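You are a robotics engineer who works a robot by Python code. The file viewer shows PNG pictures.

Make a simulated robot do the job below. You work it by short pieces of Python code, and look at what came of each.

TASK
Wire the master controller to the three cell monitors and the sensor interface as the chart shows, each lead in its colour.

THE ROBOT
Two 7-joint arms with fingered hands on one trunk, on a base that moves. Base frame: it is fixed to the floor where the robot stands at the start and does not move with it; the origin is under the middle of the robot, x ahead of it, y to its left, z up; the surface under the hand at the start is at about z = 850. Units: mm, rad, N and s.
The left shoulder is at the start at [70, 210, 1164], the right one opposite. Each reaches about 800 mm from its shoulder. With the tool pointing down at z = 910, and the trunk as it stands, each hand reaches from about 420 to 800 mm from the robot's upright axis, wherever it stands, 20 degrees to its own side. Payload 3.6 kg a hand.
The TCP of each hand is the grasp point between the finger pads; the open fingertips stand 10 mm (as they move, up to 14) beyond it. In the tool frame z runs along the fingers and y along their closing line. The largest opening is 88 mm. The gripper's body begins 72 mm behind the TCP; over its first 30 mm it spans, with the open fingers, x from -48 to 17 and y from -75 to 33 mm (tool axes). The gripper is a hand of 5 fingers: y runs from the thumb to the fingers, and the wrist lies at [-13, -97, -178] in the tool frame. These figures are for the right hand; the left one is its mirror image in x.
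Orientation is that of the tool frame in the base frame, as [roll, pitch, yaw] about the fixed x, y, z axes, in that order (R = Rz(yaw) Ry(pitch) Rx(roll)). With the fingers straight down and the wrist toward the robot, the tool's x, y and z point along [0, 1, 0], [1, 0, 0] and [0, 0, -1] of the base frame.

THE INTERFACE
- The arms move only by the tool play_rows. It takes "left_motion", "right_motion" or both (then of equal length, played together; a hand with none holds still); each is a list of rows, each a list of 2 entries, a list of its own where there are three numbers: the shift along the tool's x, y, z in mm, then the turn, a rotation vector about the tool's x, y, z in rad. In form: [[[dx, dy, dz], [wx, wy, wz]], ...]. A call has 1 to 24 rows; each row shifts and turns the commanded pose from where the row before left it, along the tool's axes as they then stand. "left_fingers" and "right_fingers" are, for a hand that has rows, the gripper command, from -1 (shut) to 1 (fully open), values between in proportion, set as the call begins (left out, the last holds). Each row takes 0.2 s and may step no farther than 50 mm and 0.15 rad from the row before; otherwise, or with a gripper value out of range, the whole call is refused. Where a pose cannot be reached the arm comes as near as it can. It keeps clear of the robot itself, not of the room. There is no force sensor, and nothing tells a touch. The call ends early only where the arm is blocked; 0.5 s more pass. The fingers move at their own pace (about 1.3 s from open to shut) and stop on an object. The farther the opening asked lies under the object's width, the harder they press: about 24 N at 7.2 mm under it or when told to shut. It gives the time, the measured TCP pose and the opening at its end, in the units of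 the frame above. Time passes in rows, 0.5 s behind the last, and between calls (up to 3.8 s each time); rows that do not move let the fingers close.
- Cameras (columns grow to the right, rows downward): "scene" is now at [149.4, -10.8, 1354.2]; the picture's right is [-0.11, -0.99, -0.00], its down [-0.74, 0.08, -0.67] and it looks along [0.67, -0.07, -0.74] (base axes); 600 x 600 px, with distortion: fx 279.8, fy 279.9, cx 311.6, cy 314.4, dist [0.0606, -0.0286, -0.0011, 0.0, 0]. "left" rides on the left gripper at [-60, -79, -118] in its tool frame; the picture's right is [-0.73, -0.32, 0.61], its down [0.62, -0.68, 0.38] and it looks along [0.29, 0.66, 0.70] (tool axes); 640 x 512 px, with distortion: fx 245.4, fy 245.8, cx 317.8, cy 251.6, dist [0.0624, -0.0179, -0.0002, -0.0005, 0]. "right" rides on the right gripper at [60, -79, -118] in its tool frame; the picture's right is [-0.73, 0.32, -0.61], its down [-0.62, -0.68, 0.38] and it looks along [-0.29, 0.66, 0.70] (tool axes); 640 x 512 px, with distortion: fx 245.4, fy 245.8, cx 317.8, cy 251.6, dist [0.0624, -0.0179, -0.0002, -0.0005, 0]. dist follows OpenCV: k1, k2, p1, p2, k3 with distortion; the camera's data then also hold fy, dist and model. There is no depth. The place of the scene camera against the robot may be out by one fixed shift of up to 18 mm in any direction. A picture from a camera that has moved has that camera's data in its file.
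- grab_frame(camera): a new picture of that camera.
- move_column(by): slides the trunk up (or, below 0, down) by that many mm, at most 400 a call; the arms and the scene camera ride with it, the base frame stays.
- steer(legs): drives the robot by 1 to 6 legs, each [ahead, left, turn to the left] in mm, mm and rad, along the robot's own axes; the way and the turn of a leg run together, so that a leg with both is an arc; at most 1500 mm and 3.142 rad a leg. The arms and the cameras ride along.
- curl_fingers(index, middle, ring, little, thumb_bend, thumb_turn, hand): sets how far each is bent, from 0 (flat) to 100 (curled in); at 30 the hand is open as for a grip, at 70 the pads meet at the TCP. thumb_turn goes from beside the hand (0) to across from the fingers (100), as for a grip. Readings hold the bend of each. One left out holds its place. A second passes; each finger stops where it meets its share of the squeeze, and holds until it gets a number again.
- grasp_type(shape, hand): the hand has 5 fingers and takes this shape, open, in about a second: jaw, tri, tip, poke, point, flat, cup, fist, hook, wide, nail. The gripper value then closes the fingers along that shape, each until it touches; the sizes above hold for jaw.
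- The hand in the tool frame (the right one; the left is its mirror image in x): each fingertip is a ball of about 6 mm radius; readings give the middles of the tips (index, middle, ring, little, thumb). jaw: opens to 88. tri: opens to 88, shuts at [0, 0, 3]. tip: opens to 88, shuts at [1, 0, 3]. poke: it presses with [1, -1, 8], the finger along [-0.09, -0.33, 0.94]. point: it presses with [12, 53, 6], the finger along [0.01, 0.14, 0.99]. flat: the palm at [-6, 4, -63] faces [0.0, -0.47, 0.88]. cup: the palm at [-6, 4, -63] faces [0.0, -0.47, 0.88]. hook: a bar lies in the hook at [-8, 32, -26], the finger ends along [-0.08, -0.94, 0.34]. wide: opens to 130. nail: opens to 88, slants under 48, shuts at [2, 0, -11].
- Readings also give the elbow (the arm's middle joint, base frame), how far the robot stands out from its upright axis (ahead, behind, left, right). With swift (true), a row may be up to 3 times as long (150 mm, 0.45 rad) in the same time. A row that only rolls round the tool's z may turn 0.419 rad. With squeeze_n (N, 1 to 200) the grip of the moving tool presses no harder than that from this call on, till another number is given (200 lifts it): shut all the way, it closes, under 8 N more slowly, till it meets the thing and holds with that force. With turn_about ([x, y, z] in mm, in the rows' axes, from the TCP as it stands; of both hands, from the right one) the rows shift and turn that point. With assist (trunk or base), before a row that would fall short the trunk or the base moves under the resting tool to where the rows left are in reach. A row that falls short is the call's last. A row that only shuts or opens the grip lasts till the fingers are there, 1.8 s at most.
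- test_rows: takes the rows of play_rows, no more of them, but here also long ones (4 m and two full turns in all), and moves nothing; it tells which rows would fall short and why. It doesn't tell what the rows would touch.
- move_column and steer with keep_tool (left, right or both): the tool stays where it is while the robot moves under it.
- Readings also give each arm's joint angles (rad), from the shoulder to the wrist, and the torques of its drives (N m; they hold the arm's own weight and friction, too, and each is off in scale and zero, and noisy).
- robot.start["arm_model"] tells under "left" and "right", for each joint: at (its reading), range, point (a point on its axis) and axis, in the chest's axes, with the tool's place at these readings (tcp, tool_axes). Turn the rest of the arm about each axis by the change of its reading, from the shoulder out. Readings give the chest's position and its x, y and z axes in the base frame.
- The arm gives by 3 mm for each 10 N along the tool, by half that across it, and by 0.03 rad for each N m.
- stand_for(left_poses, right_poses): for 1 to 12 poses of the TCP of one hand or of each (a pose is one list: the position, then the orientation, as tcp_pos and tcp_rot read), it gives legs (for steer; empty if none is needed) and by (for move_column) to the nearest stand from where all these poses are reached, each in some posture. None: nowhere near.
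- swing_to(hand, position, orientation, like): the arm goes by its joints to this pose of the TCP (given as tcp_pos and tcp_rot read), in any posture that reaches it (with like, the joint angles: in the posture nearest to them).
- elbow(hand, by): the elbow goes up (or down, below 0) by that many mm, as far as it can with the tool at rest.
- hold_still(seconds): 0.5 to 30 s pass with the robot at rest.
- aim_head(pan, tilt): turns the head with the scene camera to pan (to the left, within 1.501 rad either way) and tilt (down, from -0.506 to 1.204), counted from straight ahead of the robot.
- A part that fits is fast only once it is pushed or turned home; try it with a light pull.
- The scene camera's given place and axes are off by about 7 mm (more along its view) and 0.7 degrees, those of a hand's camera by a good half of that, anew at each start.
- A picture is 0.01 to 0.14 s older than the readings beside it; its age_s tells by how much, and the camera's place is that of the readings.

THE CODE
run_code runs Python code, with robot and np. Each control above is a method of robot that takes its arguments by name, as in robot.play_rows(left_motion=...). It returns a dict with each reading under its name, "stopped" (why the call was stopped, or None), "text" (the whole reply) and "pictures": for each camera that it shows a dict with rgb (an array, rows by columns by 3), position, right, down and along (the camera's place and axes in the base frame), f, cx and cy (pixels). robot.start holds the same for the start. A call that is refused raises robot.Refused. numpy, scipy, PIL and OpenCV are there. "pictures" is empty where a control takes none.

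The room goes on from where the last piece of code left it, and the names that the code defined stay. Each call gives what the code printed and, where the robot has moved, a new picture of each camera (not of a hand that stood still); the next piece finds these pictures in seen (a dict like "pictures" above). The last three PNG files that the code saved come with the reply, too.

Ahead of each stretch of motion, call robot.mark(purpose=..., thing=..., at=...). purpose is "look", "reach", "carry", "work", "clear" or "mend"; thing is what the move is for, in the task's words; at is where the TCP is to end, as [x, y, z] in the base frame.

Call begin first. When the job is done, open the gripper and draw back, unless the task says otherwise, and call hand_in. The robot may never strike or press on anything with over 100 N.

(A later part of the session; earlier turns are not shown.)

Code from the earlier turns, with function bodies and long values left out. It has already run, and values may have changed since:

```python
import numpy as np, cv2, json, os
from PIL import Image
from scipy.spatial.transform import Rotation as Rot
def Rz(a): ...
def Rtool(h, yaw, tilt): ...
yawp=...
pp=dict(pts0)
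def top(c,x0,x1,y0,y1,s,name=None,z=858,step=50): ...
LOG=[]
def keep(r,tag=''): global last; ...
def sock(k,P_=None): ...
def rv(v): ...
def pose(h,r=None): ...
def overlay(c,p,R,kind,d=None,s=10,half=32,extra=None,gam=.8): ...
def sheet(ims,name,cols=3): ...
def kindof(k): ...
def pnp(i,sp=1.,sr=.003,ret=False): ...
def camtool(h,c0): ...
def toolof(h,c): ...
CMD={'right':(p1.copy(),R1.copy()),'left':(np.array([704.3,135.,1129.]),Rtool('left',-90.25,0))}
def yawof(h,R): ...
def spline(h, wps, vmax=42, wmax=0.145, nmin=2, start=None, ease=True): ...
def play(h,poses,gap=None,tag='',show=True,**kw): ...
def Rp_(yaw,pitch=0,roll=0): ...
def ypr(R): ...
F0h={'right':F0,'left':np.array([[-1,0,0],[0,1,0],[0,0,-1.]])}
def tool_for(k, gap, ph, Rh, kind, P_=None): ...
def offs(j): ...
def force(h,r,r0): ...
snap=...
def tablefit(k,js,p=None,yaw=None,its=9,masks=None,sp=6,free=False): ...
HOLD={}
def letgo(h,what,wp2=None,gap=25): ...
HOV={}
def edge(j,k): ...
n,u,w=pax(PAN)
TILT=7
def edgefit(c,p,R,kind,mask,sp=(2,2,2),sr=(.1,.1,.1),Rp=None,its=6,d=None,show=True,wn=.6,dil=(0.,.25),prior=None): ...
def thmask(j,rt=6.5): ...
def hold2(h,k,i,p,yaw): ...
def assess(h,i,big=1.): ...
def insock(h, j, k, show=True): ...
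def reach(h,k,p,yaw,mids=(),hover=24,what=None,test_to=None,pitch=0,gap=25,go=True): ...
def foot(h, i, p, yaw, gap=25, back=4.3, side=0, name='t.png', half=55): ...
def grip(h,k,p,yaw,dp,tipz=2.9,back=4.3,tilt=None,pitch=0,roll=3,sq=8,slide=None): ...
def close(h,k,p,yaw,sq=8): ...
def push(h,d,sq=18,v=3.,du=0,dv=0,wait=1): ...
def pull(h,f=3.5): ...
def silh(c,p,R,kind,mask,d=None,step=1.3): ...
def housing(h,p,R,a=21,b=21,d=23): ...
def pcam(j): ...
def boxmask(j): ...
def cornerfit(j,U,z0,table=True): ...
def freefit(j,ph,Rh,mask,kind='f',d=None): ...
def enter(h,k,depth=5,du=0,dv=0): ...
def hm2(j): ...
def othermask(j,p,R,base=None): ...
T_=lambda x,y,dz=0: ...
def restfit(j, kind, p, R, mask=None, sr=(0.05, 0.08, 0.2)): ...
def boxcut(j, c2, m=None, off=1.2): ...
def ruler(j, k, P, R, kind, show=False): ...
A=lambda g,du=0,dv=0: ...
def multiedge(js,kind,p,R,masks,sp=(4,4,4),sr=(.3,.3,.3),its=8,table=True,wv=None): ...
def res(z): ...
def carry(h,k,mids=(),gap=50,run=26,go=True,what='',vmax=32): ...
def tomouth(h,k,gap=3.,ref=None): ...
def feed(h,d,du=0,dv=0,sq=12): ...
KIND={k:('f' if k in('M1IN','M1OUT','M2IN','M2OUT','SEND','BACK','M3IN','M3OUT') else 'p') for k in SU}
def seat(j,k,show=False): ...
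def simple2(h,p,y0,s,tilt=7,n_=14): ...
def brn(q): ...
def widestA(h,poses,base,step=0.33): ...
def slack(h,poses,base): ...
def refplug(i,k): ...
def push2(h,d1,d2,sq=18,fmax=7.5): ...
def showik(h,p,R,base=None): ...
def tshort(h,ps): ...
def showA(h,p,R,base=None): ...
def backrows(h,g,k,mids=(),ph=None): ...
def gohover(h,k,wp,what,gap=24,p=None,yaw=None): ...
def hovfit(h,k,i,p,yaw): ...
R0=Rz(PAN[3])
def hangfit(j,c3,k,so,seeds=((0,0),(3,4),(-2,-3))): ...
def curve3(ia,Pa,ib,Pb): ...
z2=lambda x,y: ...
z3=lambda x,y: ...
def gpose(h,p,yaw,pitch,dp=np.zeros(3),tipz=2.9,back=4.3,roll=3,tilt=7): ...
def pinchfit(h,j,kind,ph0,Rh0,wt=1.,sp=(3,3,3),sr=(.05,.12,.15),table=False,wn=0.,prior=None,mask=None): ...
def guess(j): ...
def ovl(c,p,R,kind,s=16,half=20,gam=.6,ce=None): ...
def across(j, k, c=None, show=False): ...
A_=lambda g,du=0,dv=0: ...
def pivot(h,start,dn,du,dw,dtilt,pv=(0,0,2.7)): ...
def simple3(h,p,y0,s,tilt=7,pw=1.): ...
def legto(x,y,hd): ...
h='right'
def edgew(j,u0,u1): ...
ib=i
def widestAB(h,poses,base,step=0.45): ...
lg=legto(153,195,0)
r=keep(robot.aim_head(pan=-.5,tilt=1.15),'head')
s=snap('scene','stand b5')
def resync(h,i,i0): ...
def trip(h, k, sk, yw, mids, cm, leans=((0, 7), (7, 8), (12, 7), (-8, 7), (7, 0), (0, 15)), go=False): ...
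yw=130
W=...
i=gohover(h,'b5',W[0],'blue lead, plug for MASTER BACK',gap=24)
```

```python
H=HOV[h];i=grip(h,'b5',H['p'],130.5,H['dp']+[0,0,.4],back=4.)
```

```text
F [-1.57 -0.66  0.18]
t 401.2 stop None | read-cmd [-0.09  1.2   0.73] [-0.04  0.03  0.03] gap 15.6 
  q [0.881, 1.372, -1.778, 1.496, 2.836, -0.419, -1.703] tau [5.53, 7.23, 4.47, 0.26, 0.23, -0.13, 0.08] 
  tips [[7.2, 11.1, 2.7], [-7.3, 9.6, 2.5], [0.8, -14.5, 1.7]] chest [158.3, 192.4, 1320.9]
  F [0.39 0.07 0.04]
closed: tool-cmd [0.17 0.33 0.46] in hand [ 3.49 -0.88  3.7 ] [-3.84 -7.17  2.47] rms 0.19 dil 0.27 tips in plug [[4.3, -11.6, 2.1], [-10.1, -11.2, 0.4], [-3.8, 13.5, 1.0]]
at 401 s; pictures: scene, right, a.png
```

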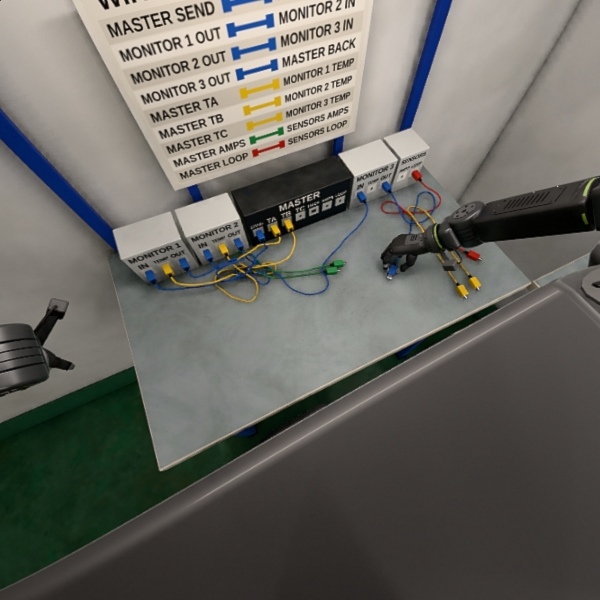

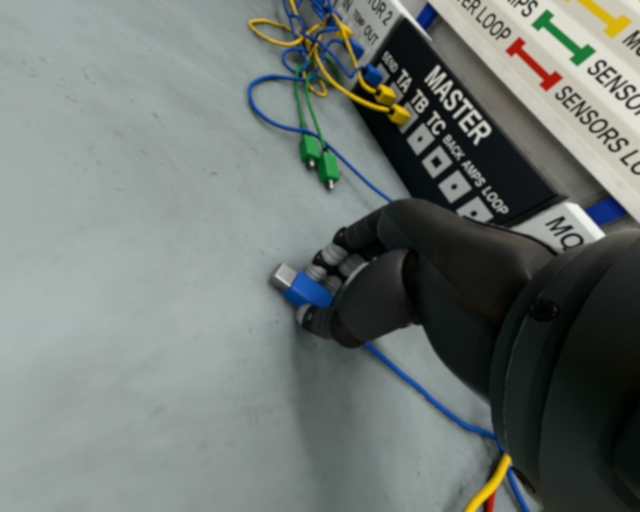

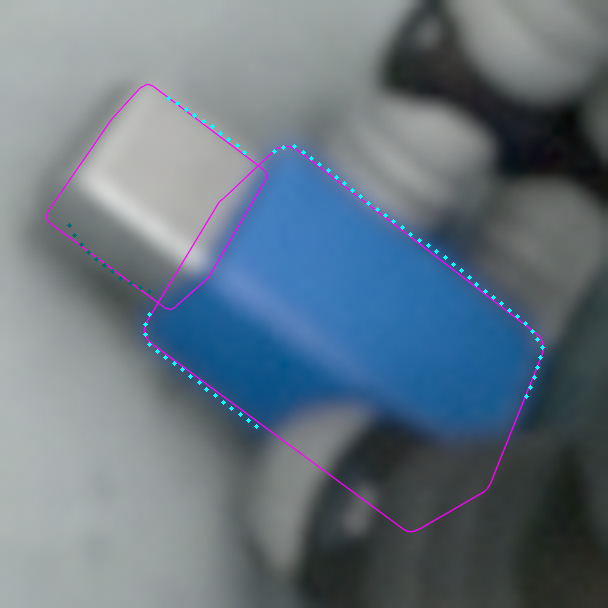

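```python
def carry2(h,k,mids=(),gap=50,run=22,what='',vmax=32,sq=11,go=True,lift=26):
    ph,Rh=HOLD[h]['table'];kind=kindof(HOLD[h]['k']);cp,cR=CMD[h];y0=yawof(h,cR)
    so=tool_for(k,gap,ph,Rh,kind);pre=(so[0]-n*run,so[1]);y1=yawof(h,so[1])
    wp=[(cp+[0,0,lift],Rtool(h,y0+(y1-y0)*.04,TILT))]+[(np.array(m[:3],float),Rtool(h,y0+(y1-y0)*m[3],m[4] if len(m)>4 else TILT)@rv([np.radians(m[5] if len(m)>5 else 0),0,0])) for m in mids]+[pre]
    ps=spline(h,wp,vmax=vmax,wmax=.148)+[(pre[0]+n*run*t,so[1]) for t in(.45,.85,1)];print('rows',len(ps))
    end=[tool_for(k,15,ph,Rh,kind),tool_for(k,-20,ph,Rh,kind)];t=tshort(h,ps+end) if len(ps)<=22 else tshort(h,ps[1::2]+[ps[-1]]+end)
    if t!='OK' or not go: print(t);return None
    robot.mark(purpose='carry',thing=what,at=[round(float(v)) for v in sock(k)-n*15])
    play(h,ps,gap=0,squeeze_n=sq,tag='so '+k);i=snap(h,'so '+k);assess(h,i);return i
i=carry2(h,'BACK',[(560,-185,900,.3),(620,-135,908,.68)],what='blue lead to MASTER BACK')
```

```text
rows 20
t 406.4 stop None | read-cmd [0.45 1.95 0.66] [-0.11  0.16  0.08] gap 10.9 
  q [1.443, 0.534, -2.231, 1.415, 1.054, -1.389, 2.735] tau [14.22, 1.28, 4.45, -0.39, -0.27, -0.39, 0.11] 
  tips [[7.6, 9.9, 2.9], [-7.3, 9.6, 2.5], [0.9, -13.9, 2.0]] chest [159.3, 193.4, 1321.1]
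in hand [ 2.88 -1.5   4.29] [-3.26 -8.5   2.23] tip change [-0.67 -0.88  1.17] rms 0.41 dil 0.30 tips [[5.1, -11.0, 2.6], [-9.7, -11.6, 0.8], [-3.0, 12.3, 1.4]] 
 arm offset [ 1.32  1.43 -0.29] [-0.09  0.33 -0.03] (np.float64(0.19), 15)
at 406 s; pictures: scene, right, a.png
```

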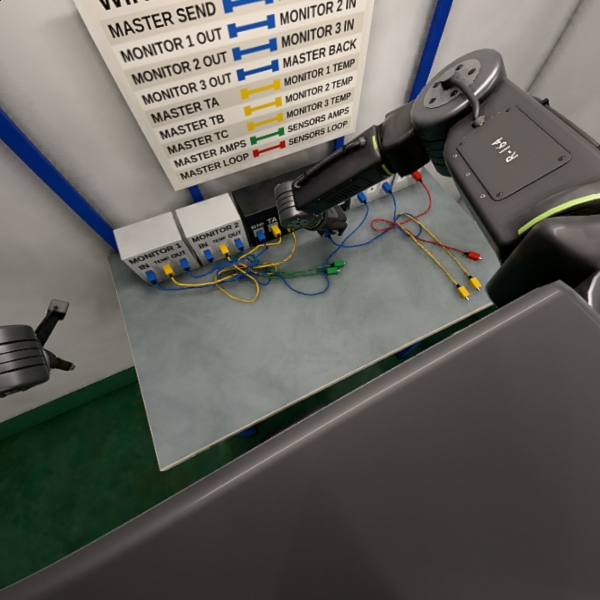

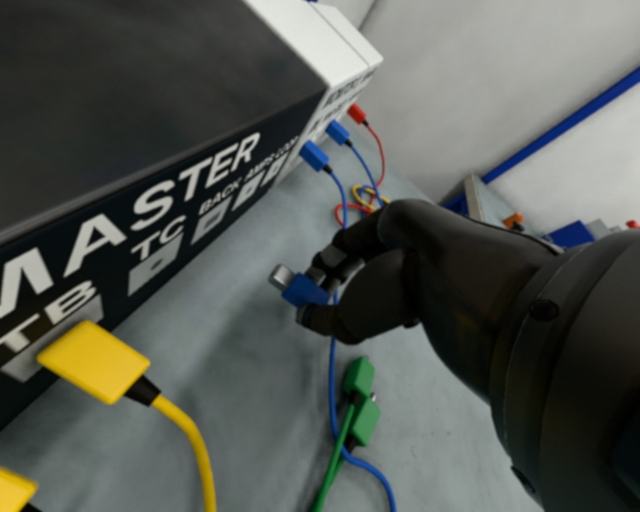

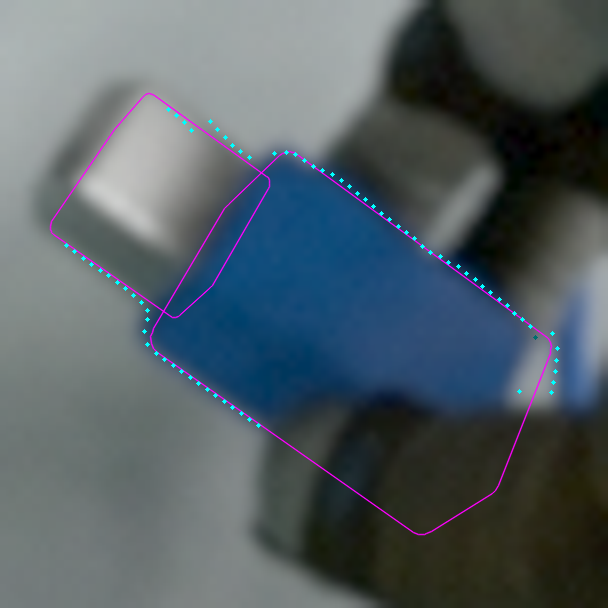

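```python
H=HOLD[h];ph,Rh=H['table'];ct=camtool(h,LOG[i]['c']);ct0=camtool(h,LOG[H['i']]['c']);m=thmask(i);m[285:312,333:350]=0
ims=[ovl(ct0,ph,Rh,'f',s=9,half=35,ce=ph+Rh[:,0]*5)];res=[]
for dy,dp_ in ((0,0),(3,3),(5.5,7)):
    p2,R2,I=edgefit(ct,ph+[.5,-.5,0],Rh@Rp_(dy,dp_),'f',m,sp=(.8,.4,.4),sr=(.03,.1,1e-3),dil=(.28,.06),its=8,wn=0,show=False);T=np.array(LOG[i]['r'][h+'_fingertips'])[[0,1,4]]
    print(dy,p2,ypr(F0h[h].T@R2),'tip',p2+R2[:,0]*25.4,'rms %.2f'%I['rms'],np.round((T-p2)@R2,1).tolist());ims.append(ovl(ct,p2,R2,'f',s=9,half=35,ce=ph+Rh[:,0]*5));res.append((p2,R2))
print('table tip',ph+Rh[:,0]*25.4)
Image.fromarray(np.vstack([np.hstack(ims[:2]),np.hstack(ims[2:])])).save('a.png')
```

```text
0 [ 3.59 -1.76  3.99] [-3.78 -8.45  2.49] tip [28.66 -0.1   7.72] rms 0.38 [[4.6, -11.3, 2.3], [-10.2, -12.0, 0.5], [-3.7, 12.0, 0.9]]
3 [ 4.08 -1.69  4.09] [-0.97 -4.08  3.24] tip [29.41 -1.26  5.9 ] rms 0.34 [[3.6, -11.4, 2.1], [-11.3, -11.4, 1.4], [-3.5, 12.2, 1.2]]
5.5 [ 4.27 -1.67  4.1 ] [ 1.34 -0.29  3.64] tip [29.66 -2.27  4.23] rms 0.26 [[3.1, -11.5, 2.0], [-11.8, -10.9, 2.2], [-3.1, 12.4, 1.3]]
table tip [28.63  0.8   6.87]
at 406 s; pictures: a.png
```

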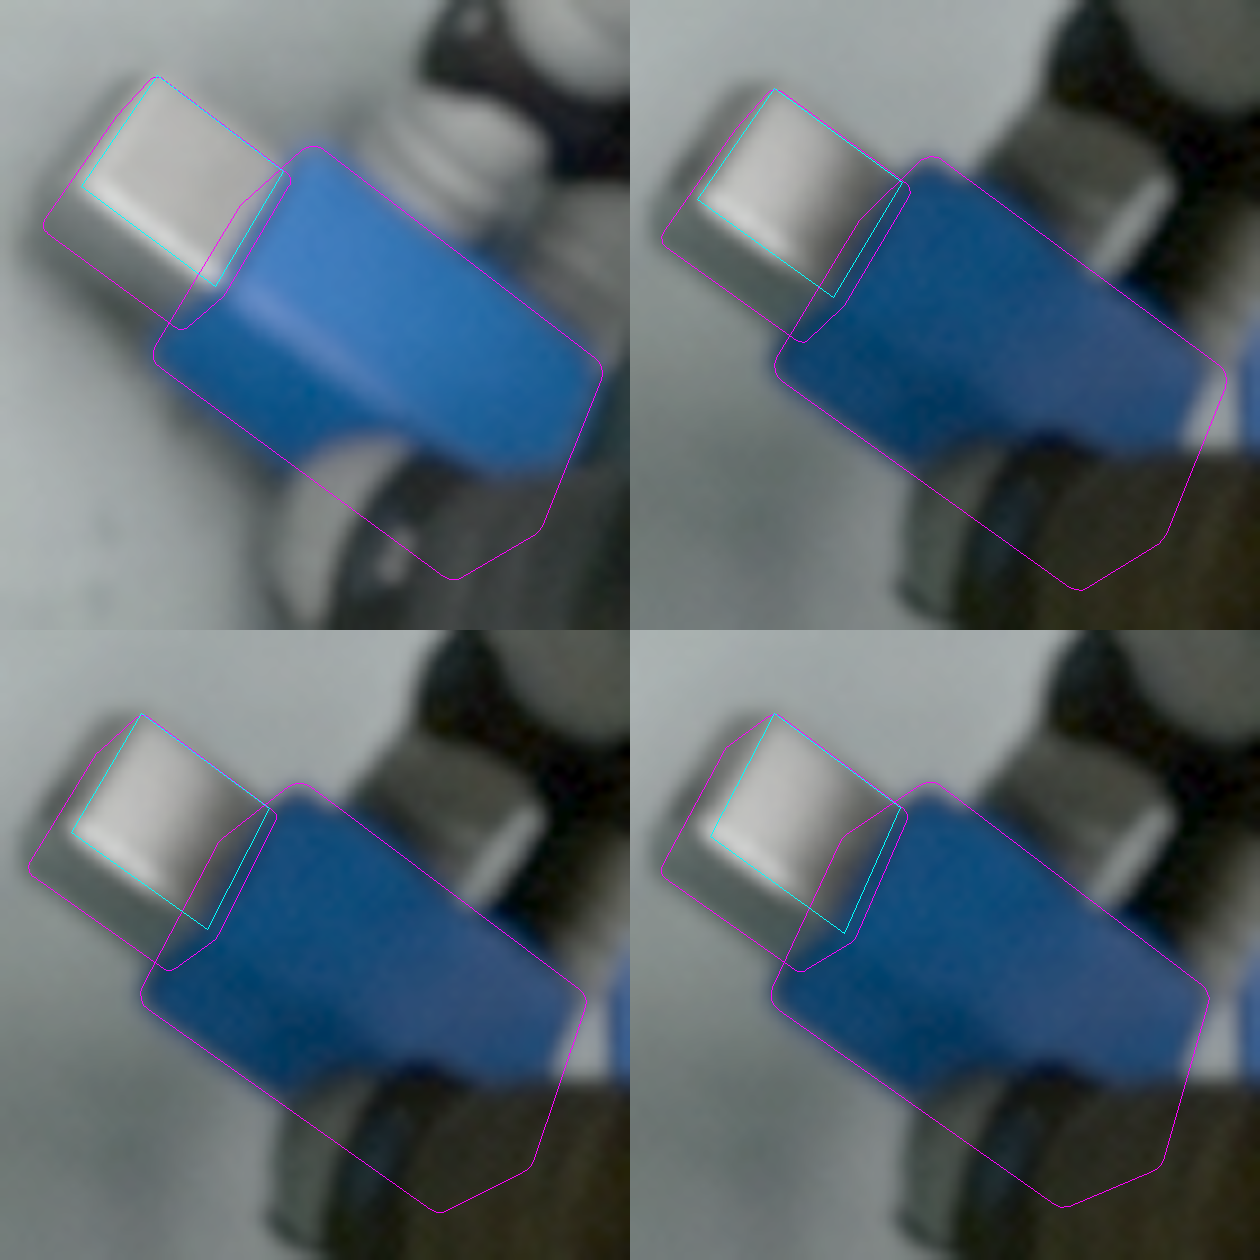

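```python
R2=F0h[h]@Rp_(-1.2,-4.5,3.);tipv=np.array([29.85,-1.2,5.95]);H['est']=(tipv-R2[:,0]*25.4,R2)
ref=refplug(i,'TB');ref2=refplug(i,'M3IN')
H['dp']=np.array([.6,1.2,-.2]);H['dR']=rv(np.radians([-.1,.2,0]))
e=tomouth(h,'BACK',3.5,ref=None);j=len(LOG)-1
for rf in (ref,ref2):
    try: ruler(j,*rf)
    except Exception as ex: print(ex)
ctj=camtool(h,LOG[j]['c']);sheet([ovl(ct,*H['est'],'f',s=9,half=35,ce=ph+Rh[:,0]*5),ovl(ctj,*H['est'],'f',s=9,half=35,ce=ph+Rh[:,0]*5)],'b.png');print(np.array(last['right_fingertips'])[[0,1,4]],last['right_joint angles'])
```

```text
ref TB [-14.5   -0.54  -0.67] [-2.01  2.8  -3.6 ] rms 0.26 n 232
ref M3IN [-13.61  -0.54  -0.39] [-1.23  0.68  0.61] rms 0.30 n 65
offset cam [ 1.38 -0.19 -0.87] read [ 2.06 -0.39 -0.03] assumed [ 0.6  1.2 -0.2]
moved in pinch [ 0.44  0.04 -0.05] [-0.37  0.08  0.03] 38
tip n,u,w [-3.17  1.2  -0.67] ypr [ 0.29 -0.    0.04]
mouth BACK TB seen off by [ 0.19  0.68 -0.  ] rms 0.39 n 52 tool-cmd [ 1.22  0.5  -0.87]
mouth BACK M3IN seen off by [ 1.14  0.08 -0.  ] rms 0.21 n 8 tool-cmd [ 0.24 -0.06 -0.87]
[[  7.6   9.9   2.9]
 [ -7.3   9.6   2.5]
 [  0.9 -13.9   2. ]] [1.386, 0.426, -2.162, 1.096, 1.152, -1.372, 2.529]
at 408 s; pictures: scene, right, a.png, b.png
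```

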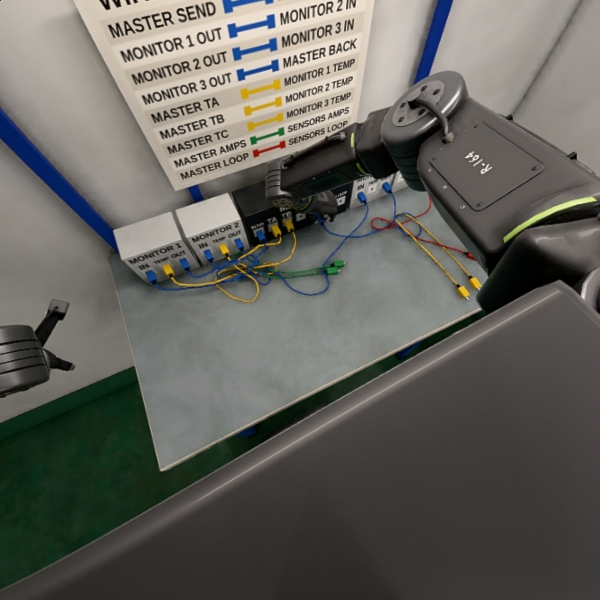

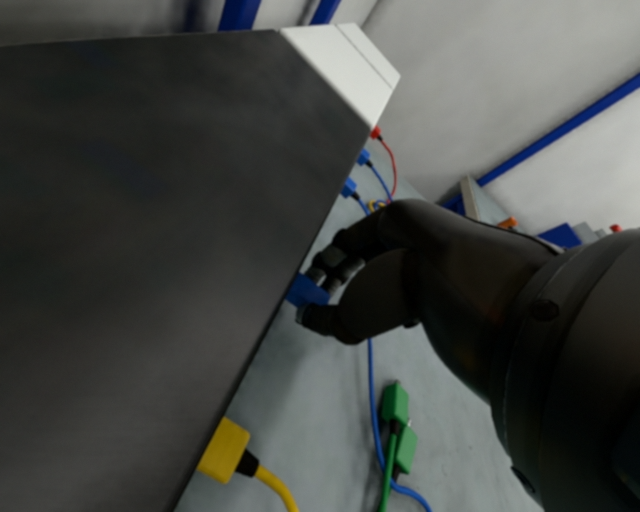

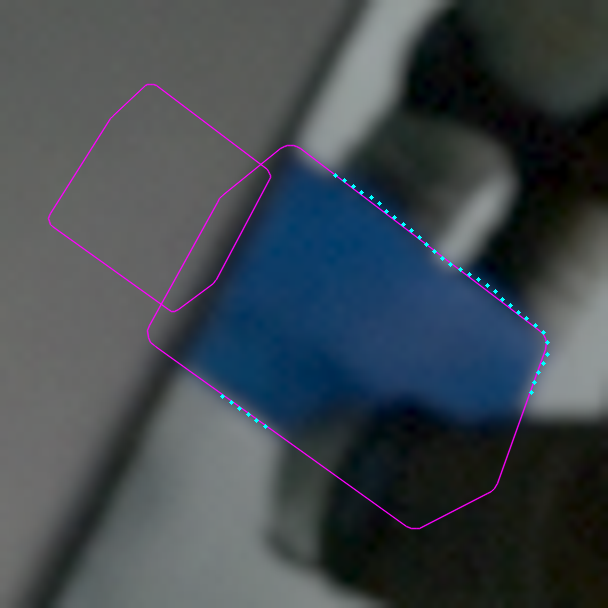

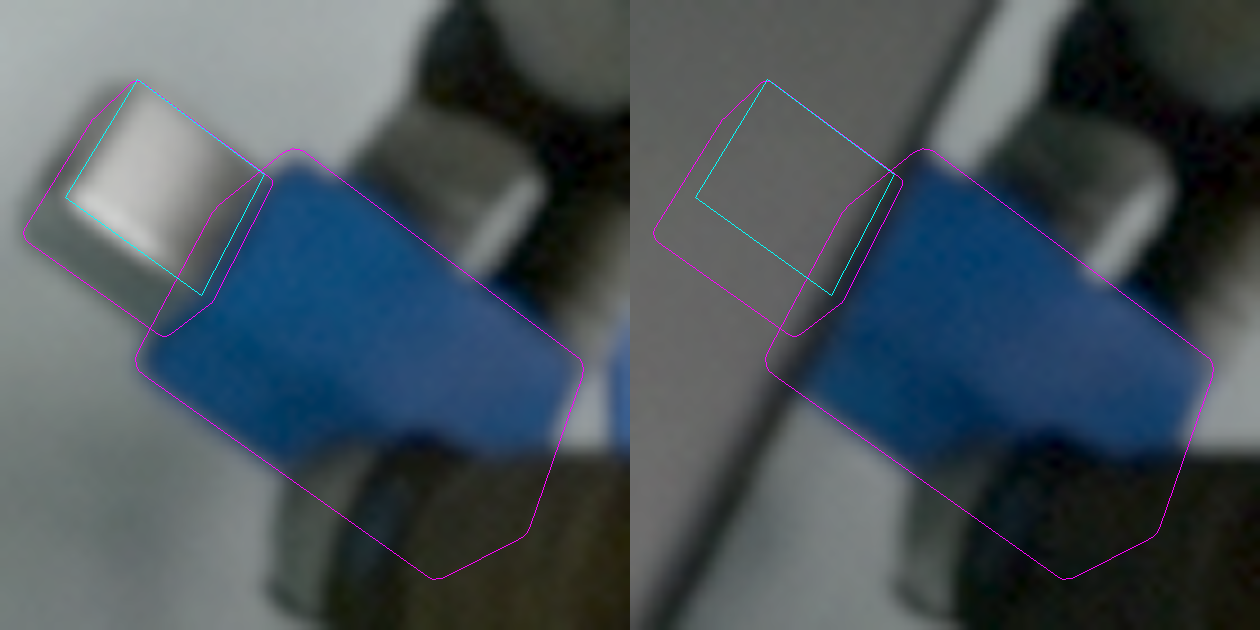

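```python
j=feed(h,6.2,-.75,.55)
```

```text
t 409.3 stop None | read-cmd [ 1.23  1.71 -1.58] [-0.07  0.22  0.26] gap 10.3 
  q [1.379, 0.41, -2.154, 1.056, 1.157, -1.368, 2.506] tau [15.81, 0.46, 4.45, -1.66, -0.54, -0.1, 0.11] 
  tips [[6.9, 9.3, 3.6], [-8.0, 9.5, 2.6], [-1.5, -11.1, 2.0]] chest [159.1, 193.7, 1321.1]
F [ 1.37  0.15 -0.02]
tcp-panel 28.1 edge -0.5 | stands out 9.5 (sd 0.4) moved in pinch [-0.1 -0.7  0.6] turn [ 1.2 -1.  -0. ] | u,w -0.2 0.4 rms 0.24 n 21
at 409 s; pictures: scene, right, a.png
```

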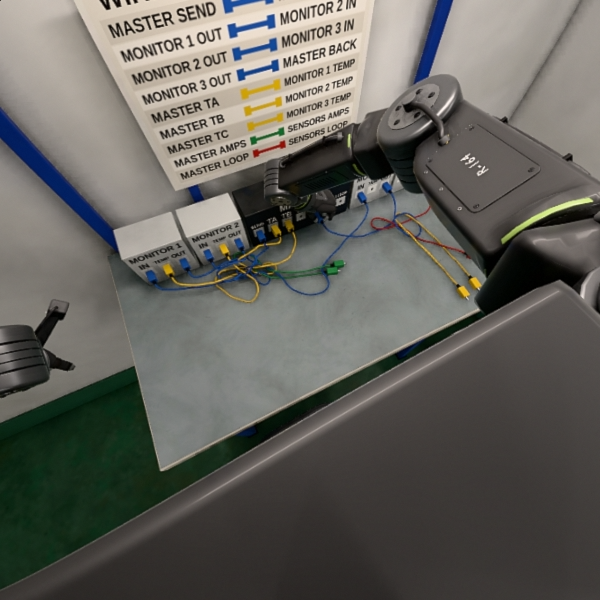

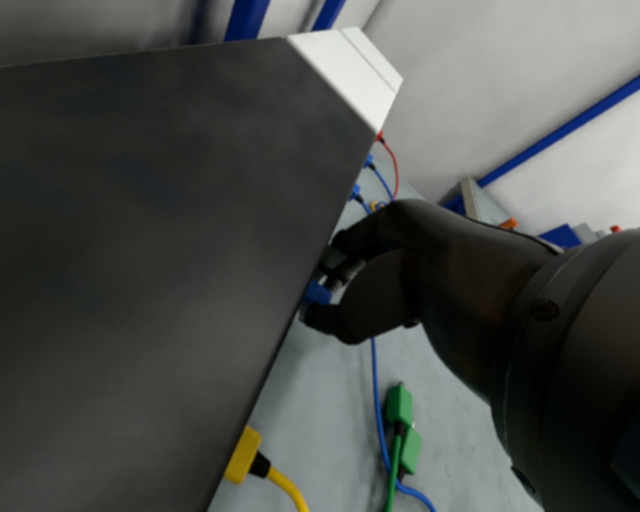

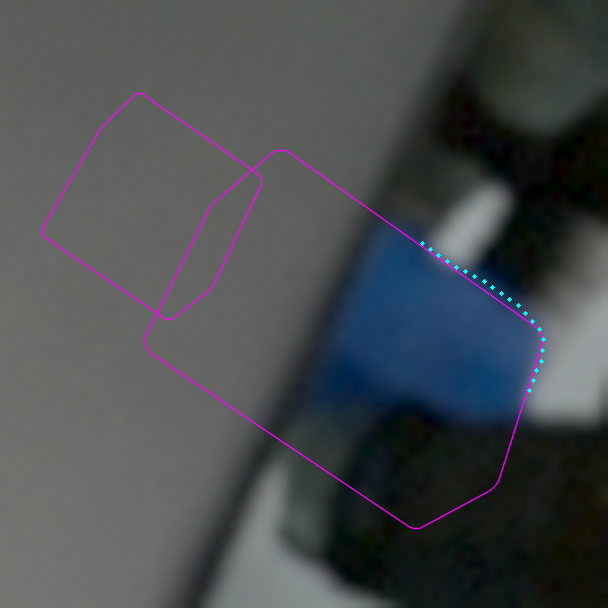

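```python
def home2(h,d1,d2,dtilt=0,du=-.4,dw=0,sq=20,fmax=8.):
    H=HOLD[h];k=H['sock'];st=CMD[h];f=d1/d2
    r=play(h,[CMD[h]]+spline(h,[pivot(h,st,d1,du*f,dw*f,dtilt*.6)],vmax=2.5,nmin=2),gap=0,squeeze_n=sq,tag='half '+k,show=False);F=force(h,r,H['r0']);T=np.array(r[h+'_fingertips'])[[0,1,4]];print('half F',F,T.tolist())
    if F[0]>fmax:
        j=snap(h,'half '+k,lm=False,free=False);insock(h,j,k);return None
    r=play(h,spline(h,[pivot(h,st,d2,du,dw,dtilt)],vmax=3,nmin=2),gap=0,squeeze_n=sq,tag='push '+k);F=force(h,r,H['r0']);H['Fh']=F
    j=snap(h,'pushed '+k,free=False);print('F',F);standout(h,j,k);return F
def standout(h,j,k):
    c2,d_=edge(j,k);pt,Rt=toolof(h,c2);print('tcp',(pt-sock(k))@np.array([n,u,w]).T);ims=[overlay(c2,sock(k)-n*14,R0,KIND[k],s=7,half=45,gam=.6)]
    try:
        P,R,I=edgefit(c2,sock(k)-n*15,R0,KIND[k],boxcut(j,c2,thmask(j),1.5),sp=(3,1.,.1),sr=(.01,)*3,wn=0,dil=(.3,.1),its=8);print('stands out %.1f u %.1f'%(-(P-sock(k))@n-14,(P-sock(k))@u),I['n'],'%.2f'%I['rms']);ims.append(I['im'])
    except Exception as ex: print('hidden')
    s=snap('scene',LOG[j]['tag']);ims.append(overlay(pcam(s),sock(k)-n*14,R0,KIND[k],s=20,half=16,gam=.6));sheet(ims,'a.png')
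F=home2(h,5,17.5,dtilt=4,du=-.3)
```

```text
half F [6.52 1.3  0.85] [[7.5, 7.8, 3.4], [-7.1, 10.6, 4.2], [-2.6, -11.1, 0.9]]
t 412.1 stop None | read-cmd [-3.88  3.13  0.94] [-0.25  0.32 -0.19] gap 8.2 
  q [1.36, 0.384, -2.145, 0.998, 1.121, -1.337, 2.538] tau [21.15, -0.29, 5.85, -3.52, -2.31, 1.48, 0.48] 
  tips [[7.0, 9.3, 2.4], [-9.0, 8.8, 2.6], [-2.7, -10.5, 1.8]] chest [156.8, 193.4, 1322.0]
F [13.9  -0.06 -0.23]
tcp [-13.73  -0.25   4.73]
hidden
at 412 s; pictures: scene, right, a.png
```

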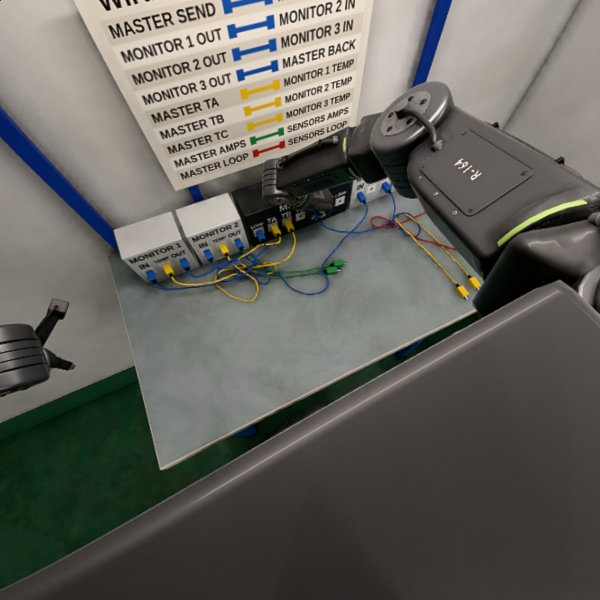

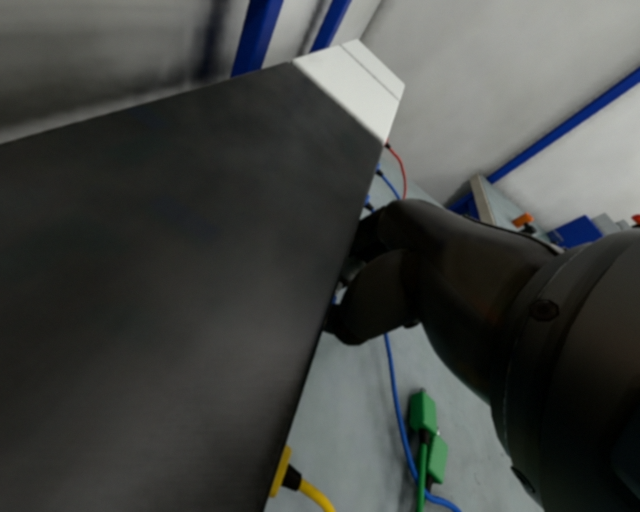

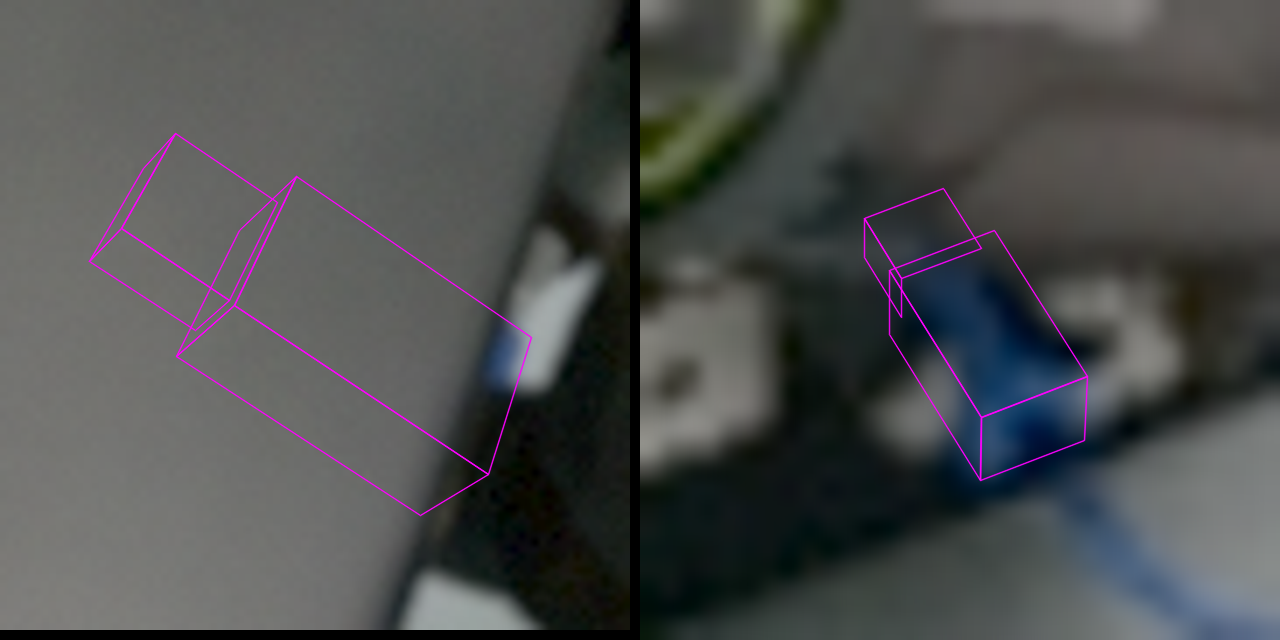

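```python
F=pull(h,5.)
if F[0]<-1.5:
    i=letgo(h,'blue lead at MASTER BACK',wp2=[(np.array([672.,-128,946]),Rtool(h,34,7))],gap=22)
    for k in ('TA','TB','BACK','M3IN','M3OUT'):
        r_=seat(i,k,True)
        if r_: print(k,round(r_[0],2),r_[2],'%.2f'%r_[1]['rms'])
        if k=='BACK': sheet([r_[1]['im']],'a.png')
    s=snap('scene','after BACK');top(pcam(s),350,780,-510,-30,3.4,'t.png');ib=i
```

```text
t 413.5 stop None | read-cmd [2.21 1.6  0.24] [-0.25  0.09  0.21] gap 8.5 
  q [1.401, 0.407, -2.199, 1.086, 1.136, -1.33, 2.592] tau [14.47, 2.35, 3.14, -1.17, 0.07, -0.98, 0.12] 
  tips [[6.2, 8.4, 2.6], [-8.0, 8.8, 2.9], [2.9, -12.7, 1.7]] chest [160.9, 194.2, 1319.3]
pull F [-3.62 -1.57  0.53]
TB 0.73 [-1.68 -0.83 -0.45] 0.28
BACK -0.41 [ 0.01 -0.55  0.2 ] 0.30
at 416 s; pictures: scene, right, a.png, t.png
```

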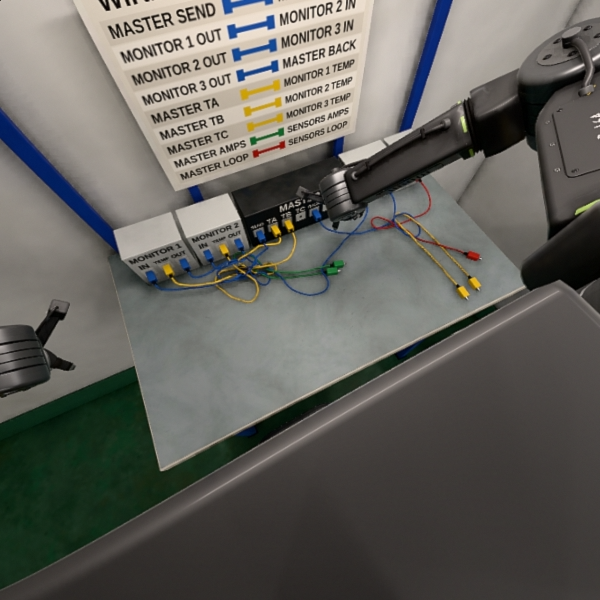

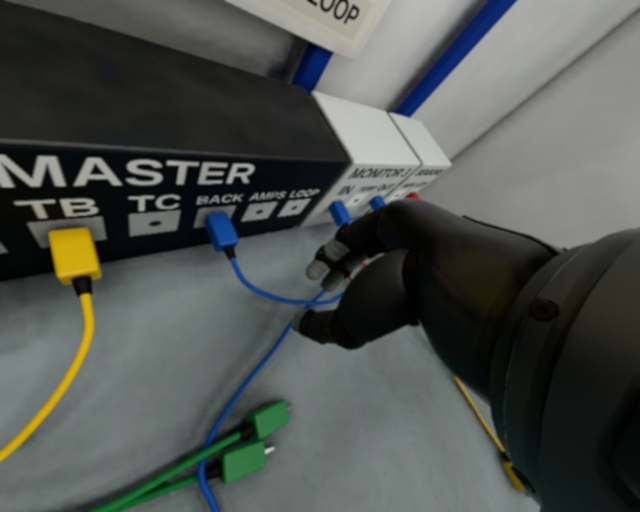

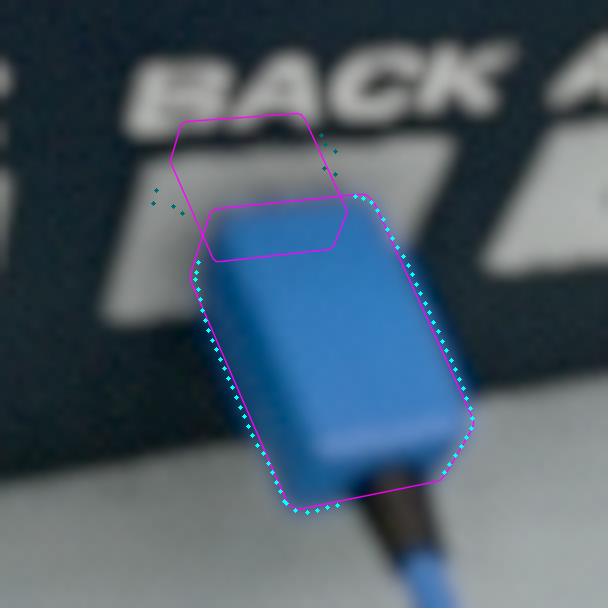

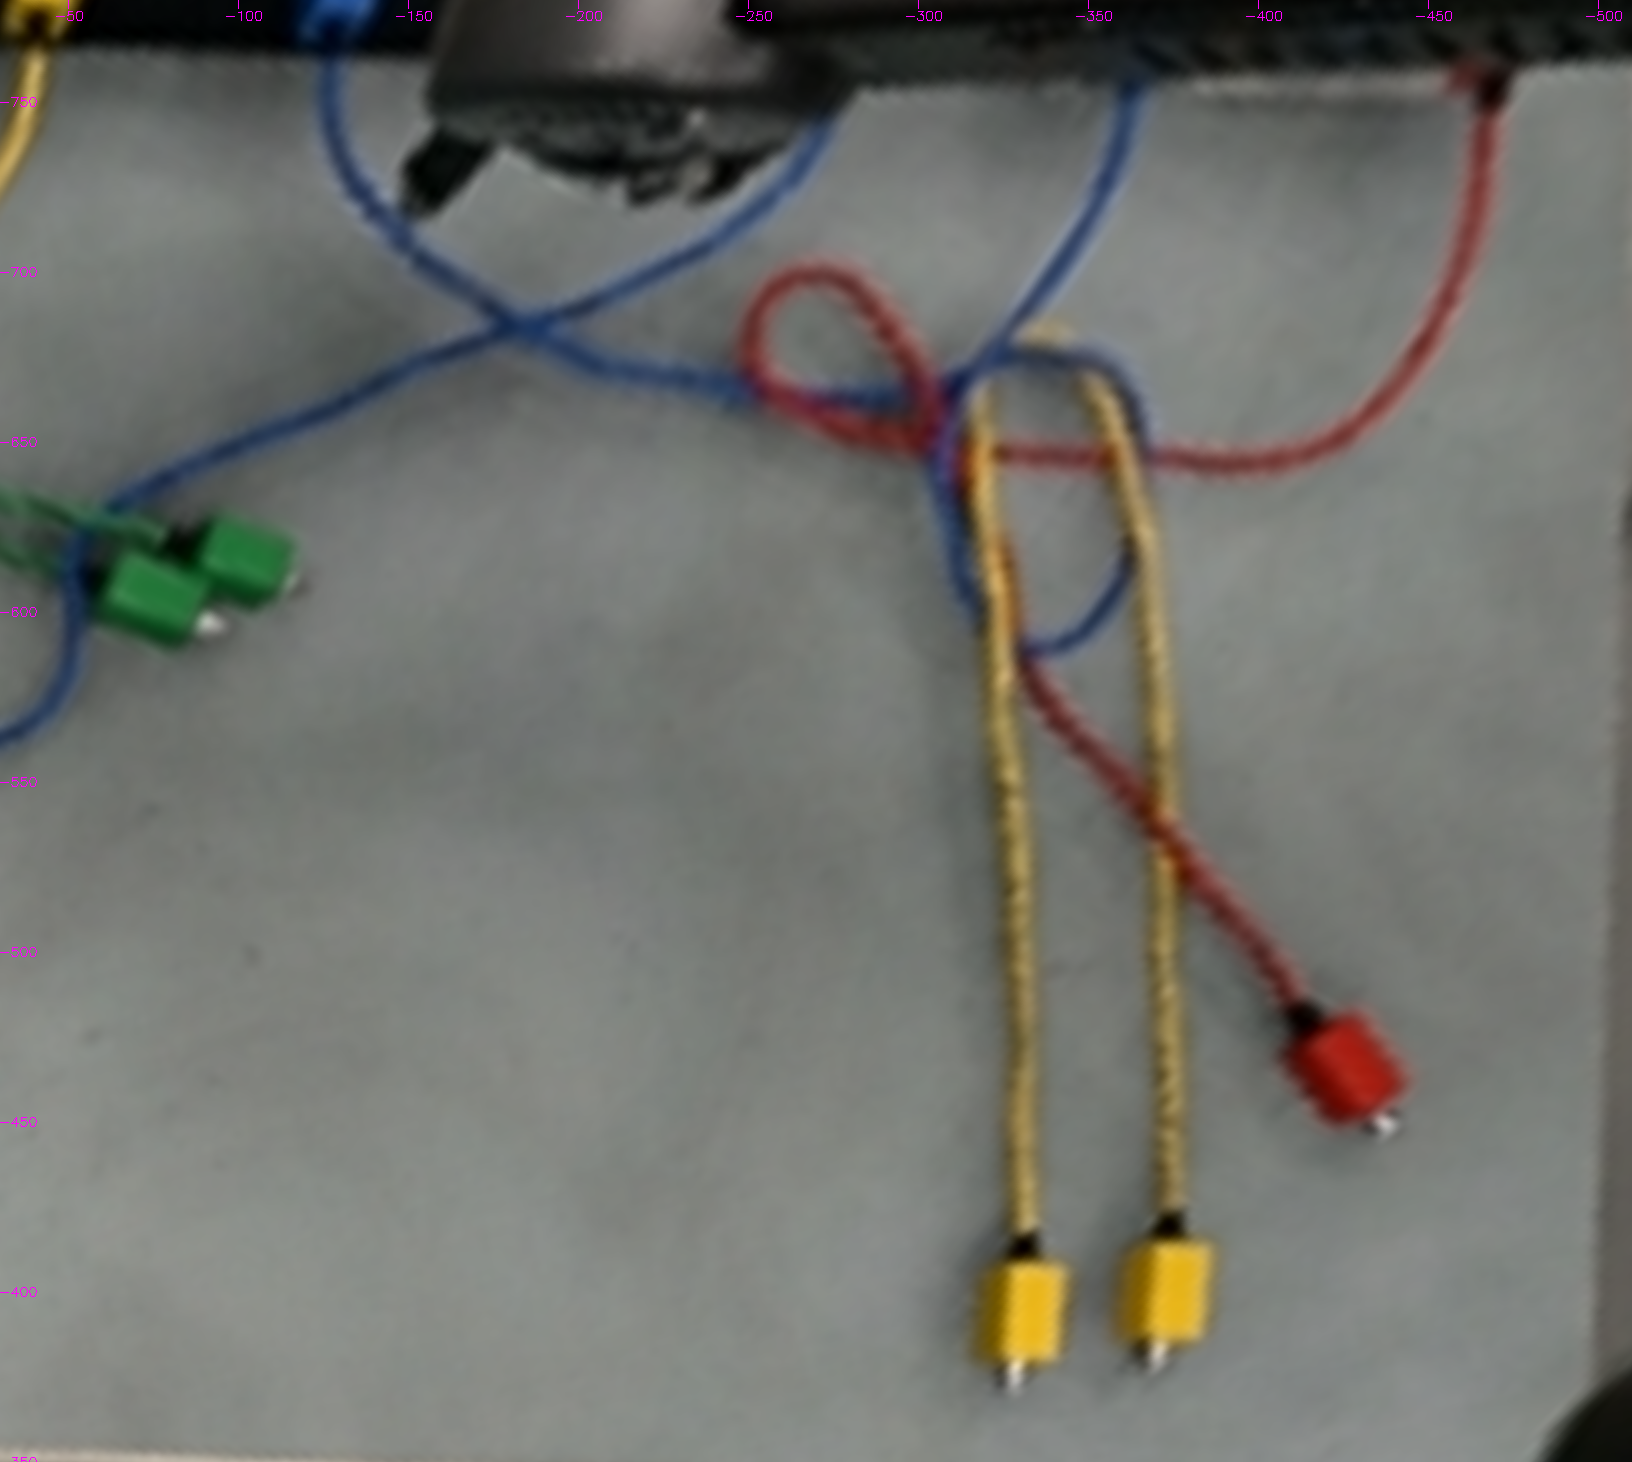

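```python
for k in ('y5','y6','r2'):
    pw2,Rw2,V=tablefit(k,(s,),p=pp[k],yaw=yawp[k]);print(k,pw2,ypr(Rw2));pp[k]=pw2;yawp[k]=ypr(Rw2)[0]
print(last['right_joint angles'],np.array(last['right_elbow'])-last['chest position'])
showik(h,np.r_[pp['y5'][:2],861],Rtool(h,176,7))
for mids,cm in (([(600,-190,935,70,.5),(510,-265,920,115,1),(440,-315,900,155,.7)],[(450,-290,900,.2),(540,-200,908,.5),(615,-115,908,.78)]),
                ([(610,-210,935,80,.5),(540,-280,920,130,1),(460,-320,900,165,.7)],[(480,-300,900,.12),(570,-220,908,.42),(625,-125,908,.75)]),
                ([(560,-190,935,60,.5),(460,-260,920,100,1),(410,-315,900,150,.7)],[(420,-290,900,.3),(510,-200,908,.62),(605,-115,908,.85)])):
    W=trip(h,'y5','TC',177,mids,cm,leans=((0,7),(8,8),(16,7),(-10,7),(0,18)));print()
```

```text
y5 [ 393.94 -330.72  856.75] [176.4  -0.    0. ]
y6 [ 400.   -372.89  856.75] [174.48  -0.     0.  ]
r2 [ 465.99 -425.95  856.75] [-141.86   -0.      0.  ]
[1.59, 0.862, -2.278, 1.801, 0.698, -1.18, 2.381] [ 280.5 -432.5  -14.4]
    C [ 1.31  0.68  2.55  1.1   1.16  1.4  -0.02] [ 282. -416.  -80.] 0.02
    B [ 1.1   1.37 -2.22  1.1  -0.38  1.1   0.7 ] [ 133. -506.  -53.] 0.31
    B [ 0.69  1.4  -1.68  1.1  -0.55  1.14  0.78] [ 116. -508.  -63.] 0.27
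    B [ 0.24  1.39 -1.1   1.1  -0.71  1.19  0.86] [  99. -507.  -75.] 0.22
    B [-0.06  1.34 -0.67  1.1  -0.86  1.25  0.92] [  84. -504.  -90.] 0.16
    B [-0.22  1.27 -0.39  1.1  -1.01  1.32  0.97] [  72. -499. -105.] 0.10
    B [-0.29  1.19 -0.19  1.1  -1.15  1.39  1.01] [  61. -493. -122.] 0.02
    A [ 0.98  1.39 -2.06  1.1   2.71 -1.11 -2.42] [ 127. -507.  -56.] 0.16
    A [ 0.53  1.4  -1.48  1.1   2.54 -1.16 -2.33] [ 110. -508.  -67.] 0.26
    A [ 0.12  1.37 -0.94  1.1   2.38 -1.21 -2.26] [  94. -506.  -80.] 0.21
    A [-0.13  1.31 -0.56  1.1   2.23 -1.27 -2.2 ] [  80. -503.  -95.] 0.14
    A [-0.25  1.24 -0.32  1.1   2.08 -1.34 -2.16] [  68. -497. -111.] 0.07
0 7 18 23 OK | : row 12, 13, 14, 15, 16, 17, 18 (row 12: the arm can't take that pose from this posture; short by 54.0
8 8 18 23 OK | : row 12, 13, 14, 15, 16, 17, 18 (row 12: the arm can't take that pose from this posture; short by 54.0
16 7 19 23 OK | : row 12, 13, 14, 15, 16, 17, 18 (row 12: the arm can't take that pose from this posture; short by 54.0
-10 7 19 23 : row 9, 10, 11, 12, 13, 14, 15, 16, 17, 18, 20 (row 9: joint 3 at its end (1 is at | : row 3, 4, 5, 6, 7, 8, 9, 10, 11, 12 (row 3: joint 3 at its end (1 is at the shoulder); short by 9.0 m
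0 18 18 23 OK | : row 12, 13, 14, 15, 16, 17, 18 (row 12: the arm can't take that pose from this posture; short by 54.0

0 7 18 24 OK | OK
8 8 19 24 OK | OK
16 7 19 24 OK | OK
-10 7 19 24 OK | : row 12, 13, 14, 15, 16, 17, 18, 19 (row 12: joint 3, 7 at its end (1 is at the shoulder); short by 26
0 18 19 24 OK | OK

0 7 18 23 OK | OK
8 8 19 23 OK | : row 13, 14, 15, 16, 17, 18 (row 13: joint 1, 5 at its end (1 is at the shoulder); short by 22.0 mm an
16 7 19 23 OK | : row 13, 14, 15, 16, 17, 18 (row 13: joint 1, 5 at its end (1 is at the shoulder); short by 22.0 mm an
-10 7 19 23 OK | OK
0 18 19 23 OK | OK
at 416 s; pictures: scene
```

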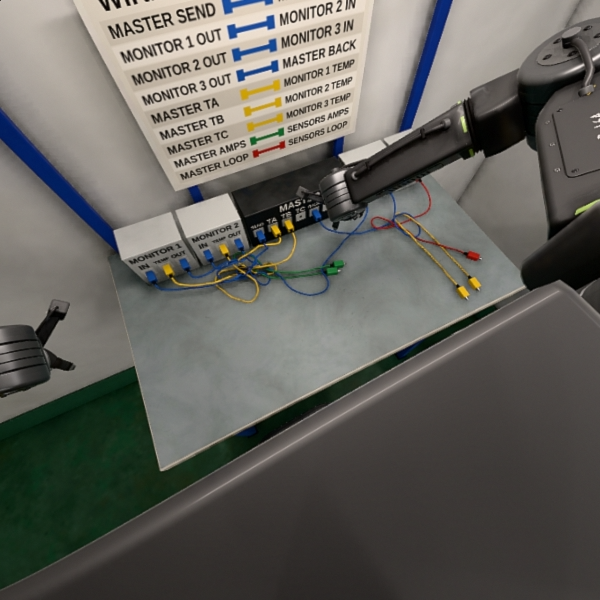

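```python
cmy5=[(480,-300,900,.12),(570,-220,908,.42),(625,-125,908,.75)]
W=trip(h,'y5','TC',178.5,[(610,-210,935,80,.5),(540,-280,920,130,1),(460,-320,900,166,.7)],cmy5,leans=((8,8),))
i=gohover(h,'y5',W[0],'yellow lead, plug for MASTER TC',gap=24)
```

```text
8 8 19 25 OK | OK
t 421.6 stop None | read-cmd [1.31 0.59 2.78] [ 0.09 -0.13  0.02] gap 23.8 
  q [0.995, 1.47, -1.939, 1.204, 2.55, -1.155, -2.325] tau [4.52, 7.79, 3.88, -1.15, 0.25, -0.45, 0.12] 
  tips [[6.7, 17.6, 3.1], [-7.8, 18.2, 3.4], [-0.2, -19.3, 3.1]] chest [157.8, 192.5, 1321.9]
first [ 393.34 -329.69  856.75] [174.35  -0.     0.  ]
plug [ 393.52 -329.81  856.75] [173.67  -0.     0.  ] rms 0.33 dil 0.18 arm offset [0.59 0.54 1.77] 13
at 422 s; pictures: scene, right, a.png, t.png
```

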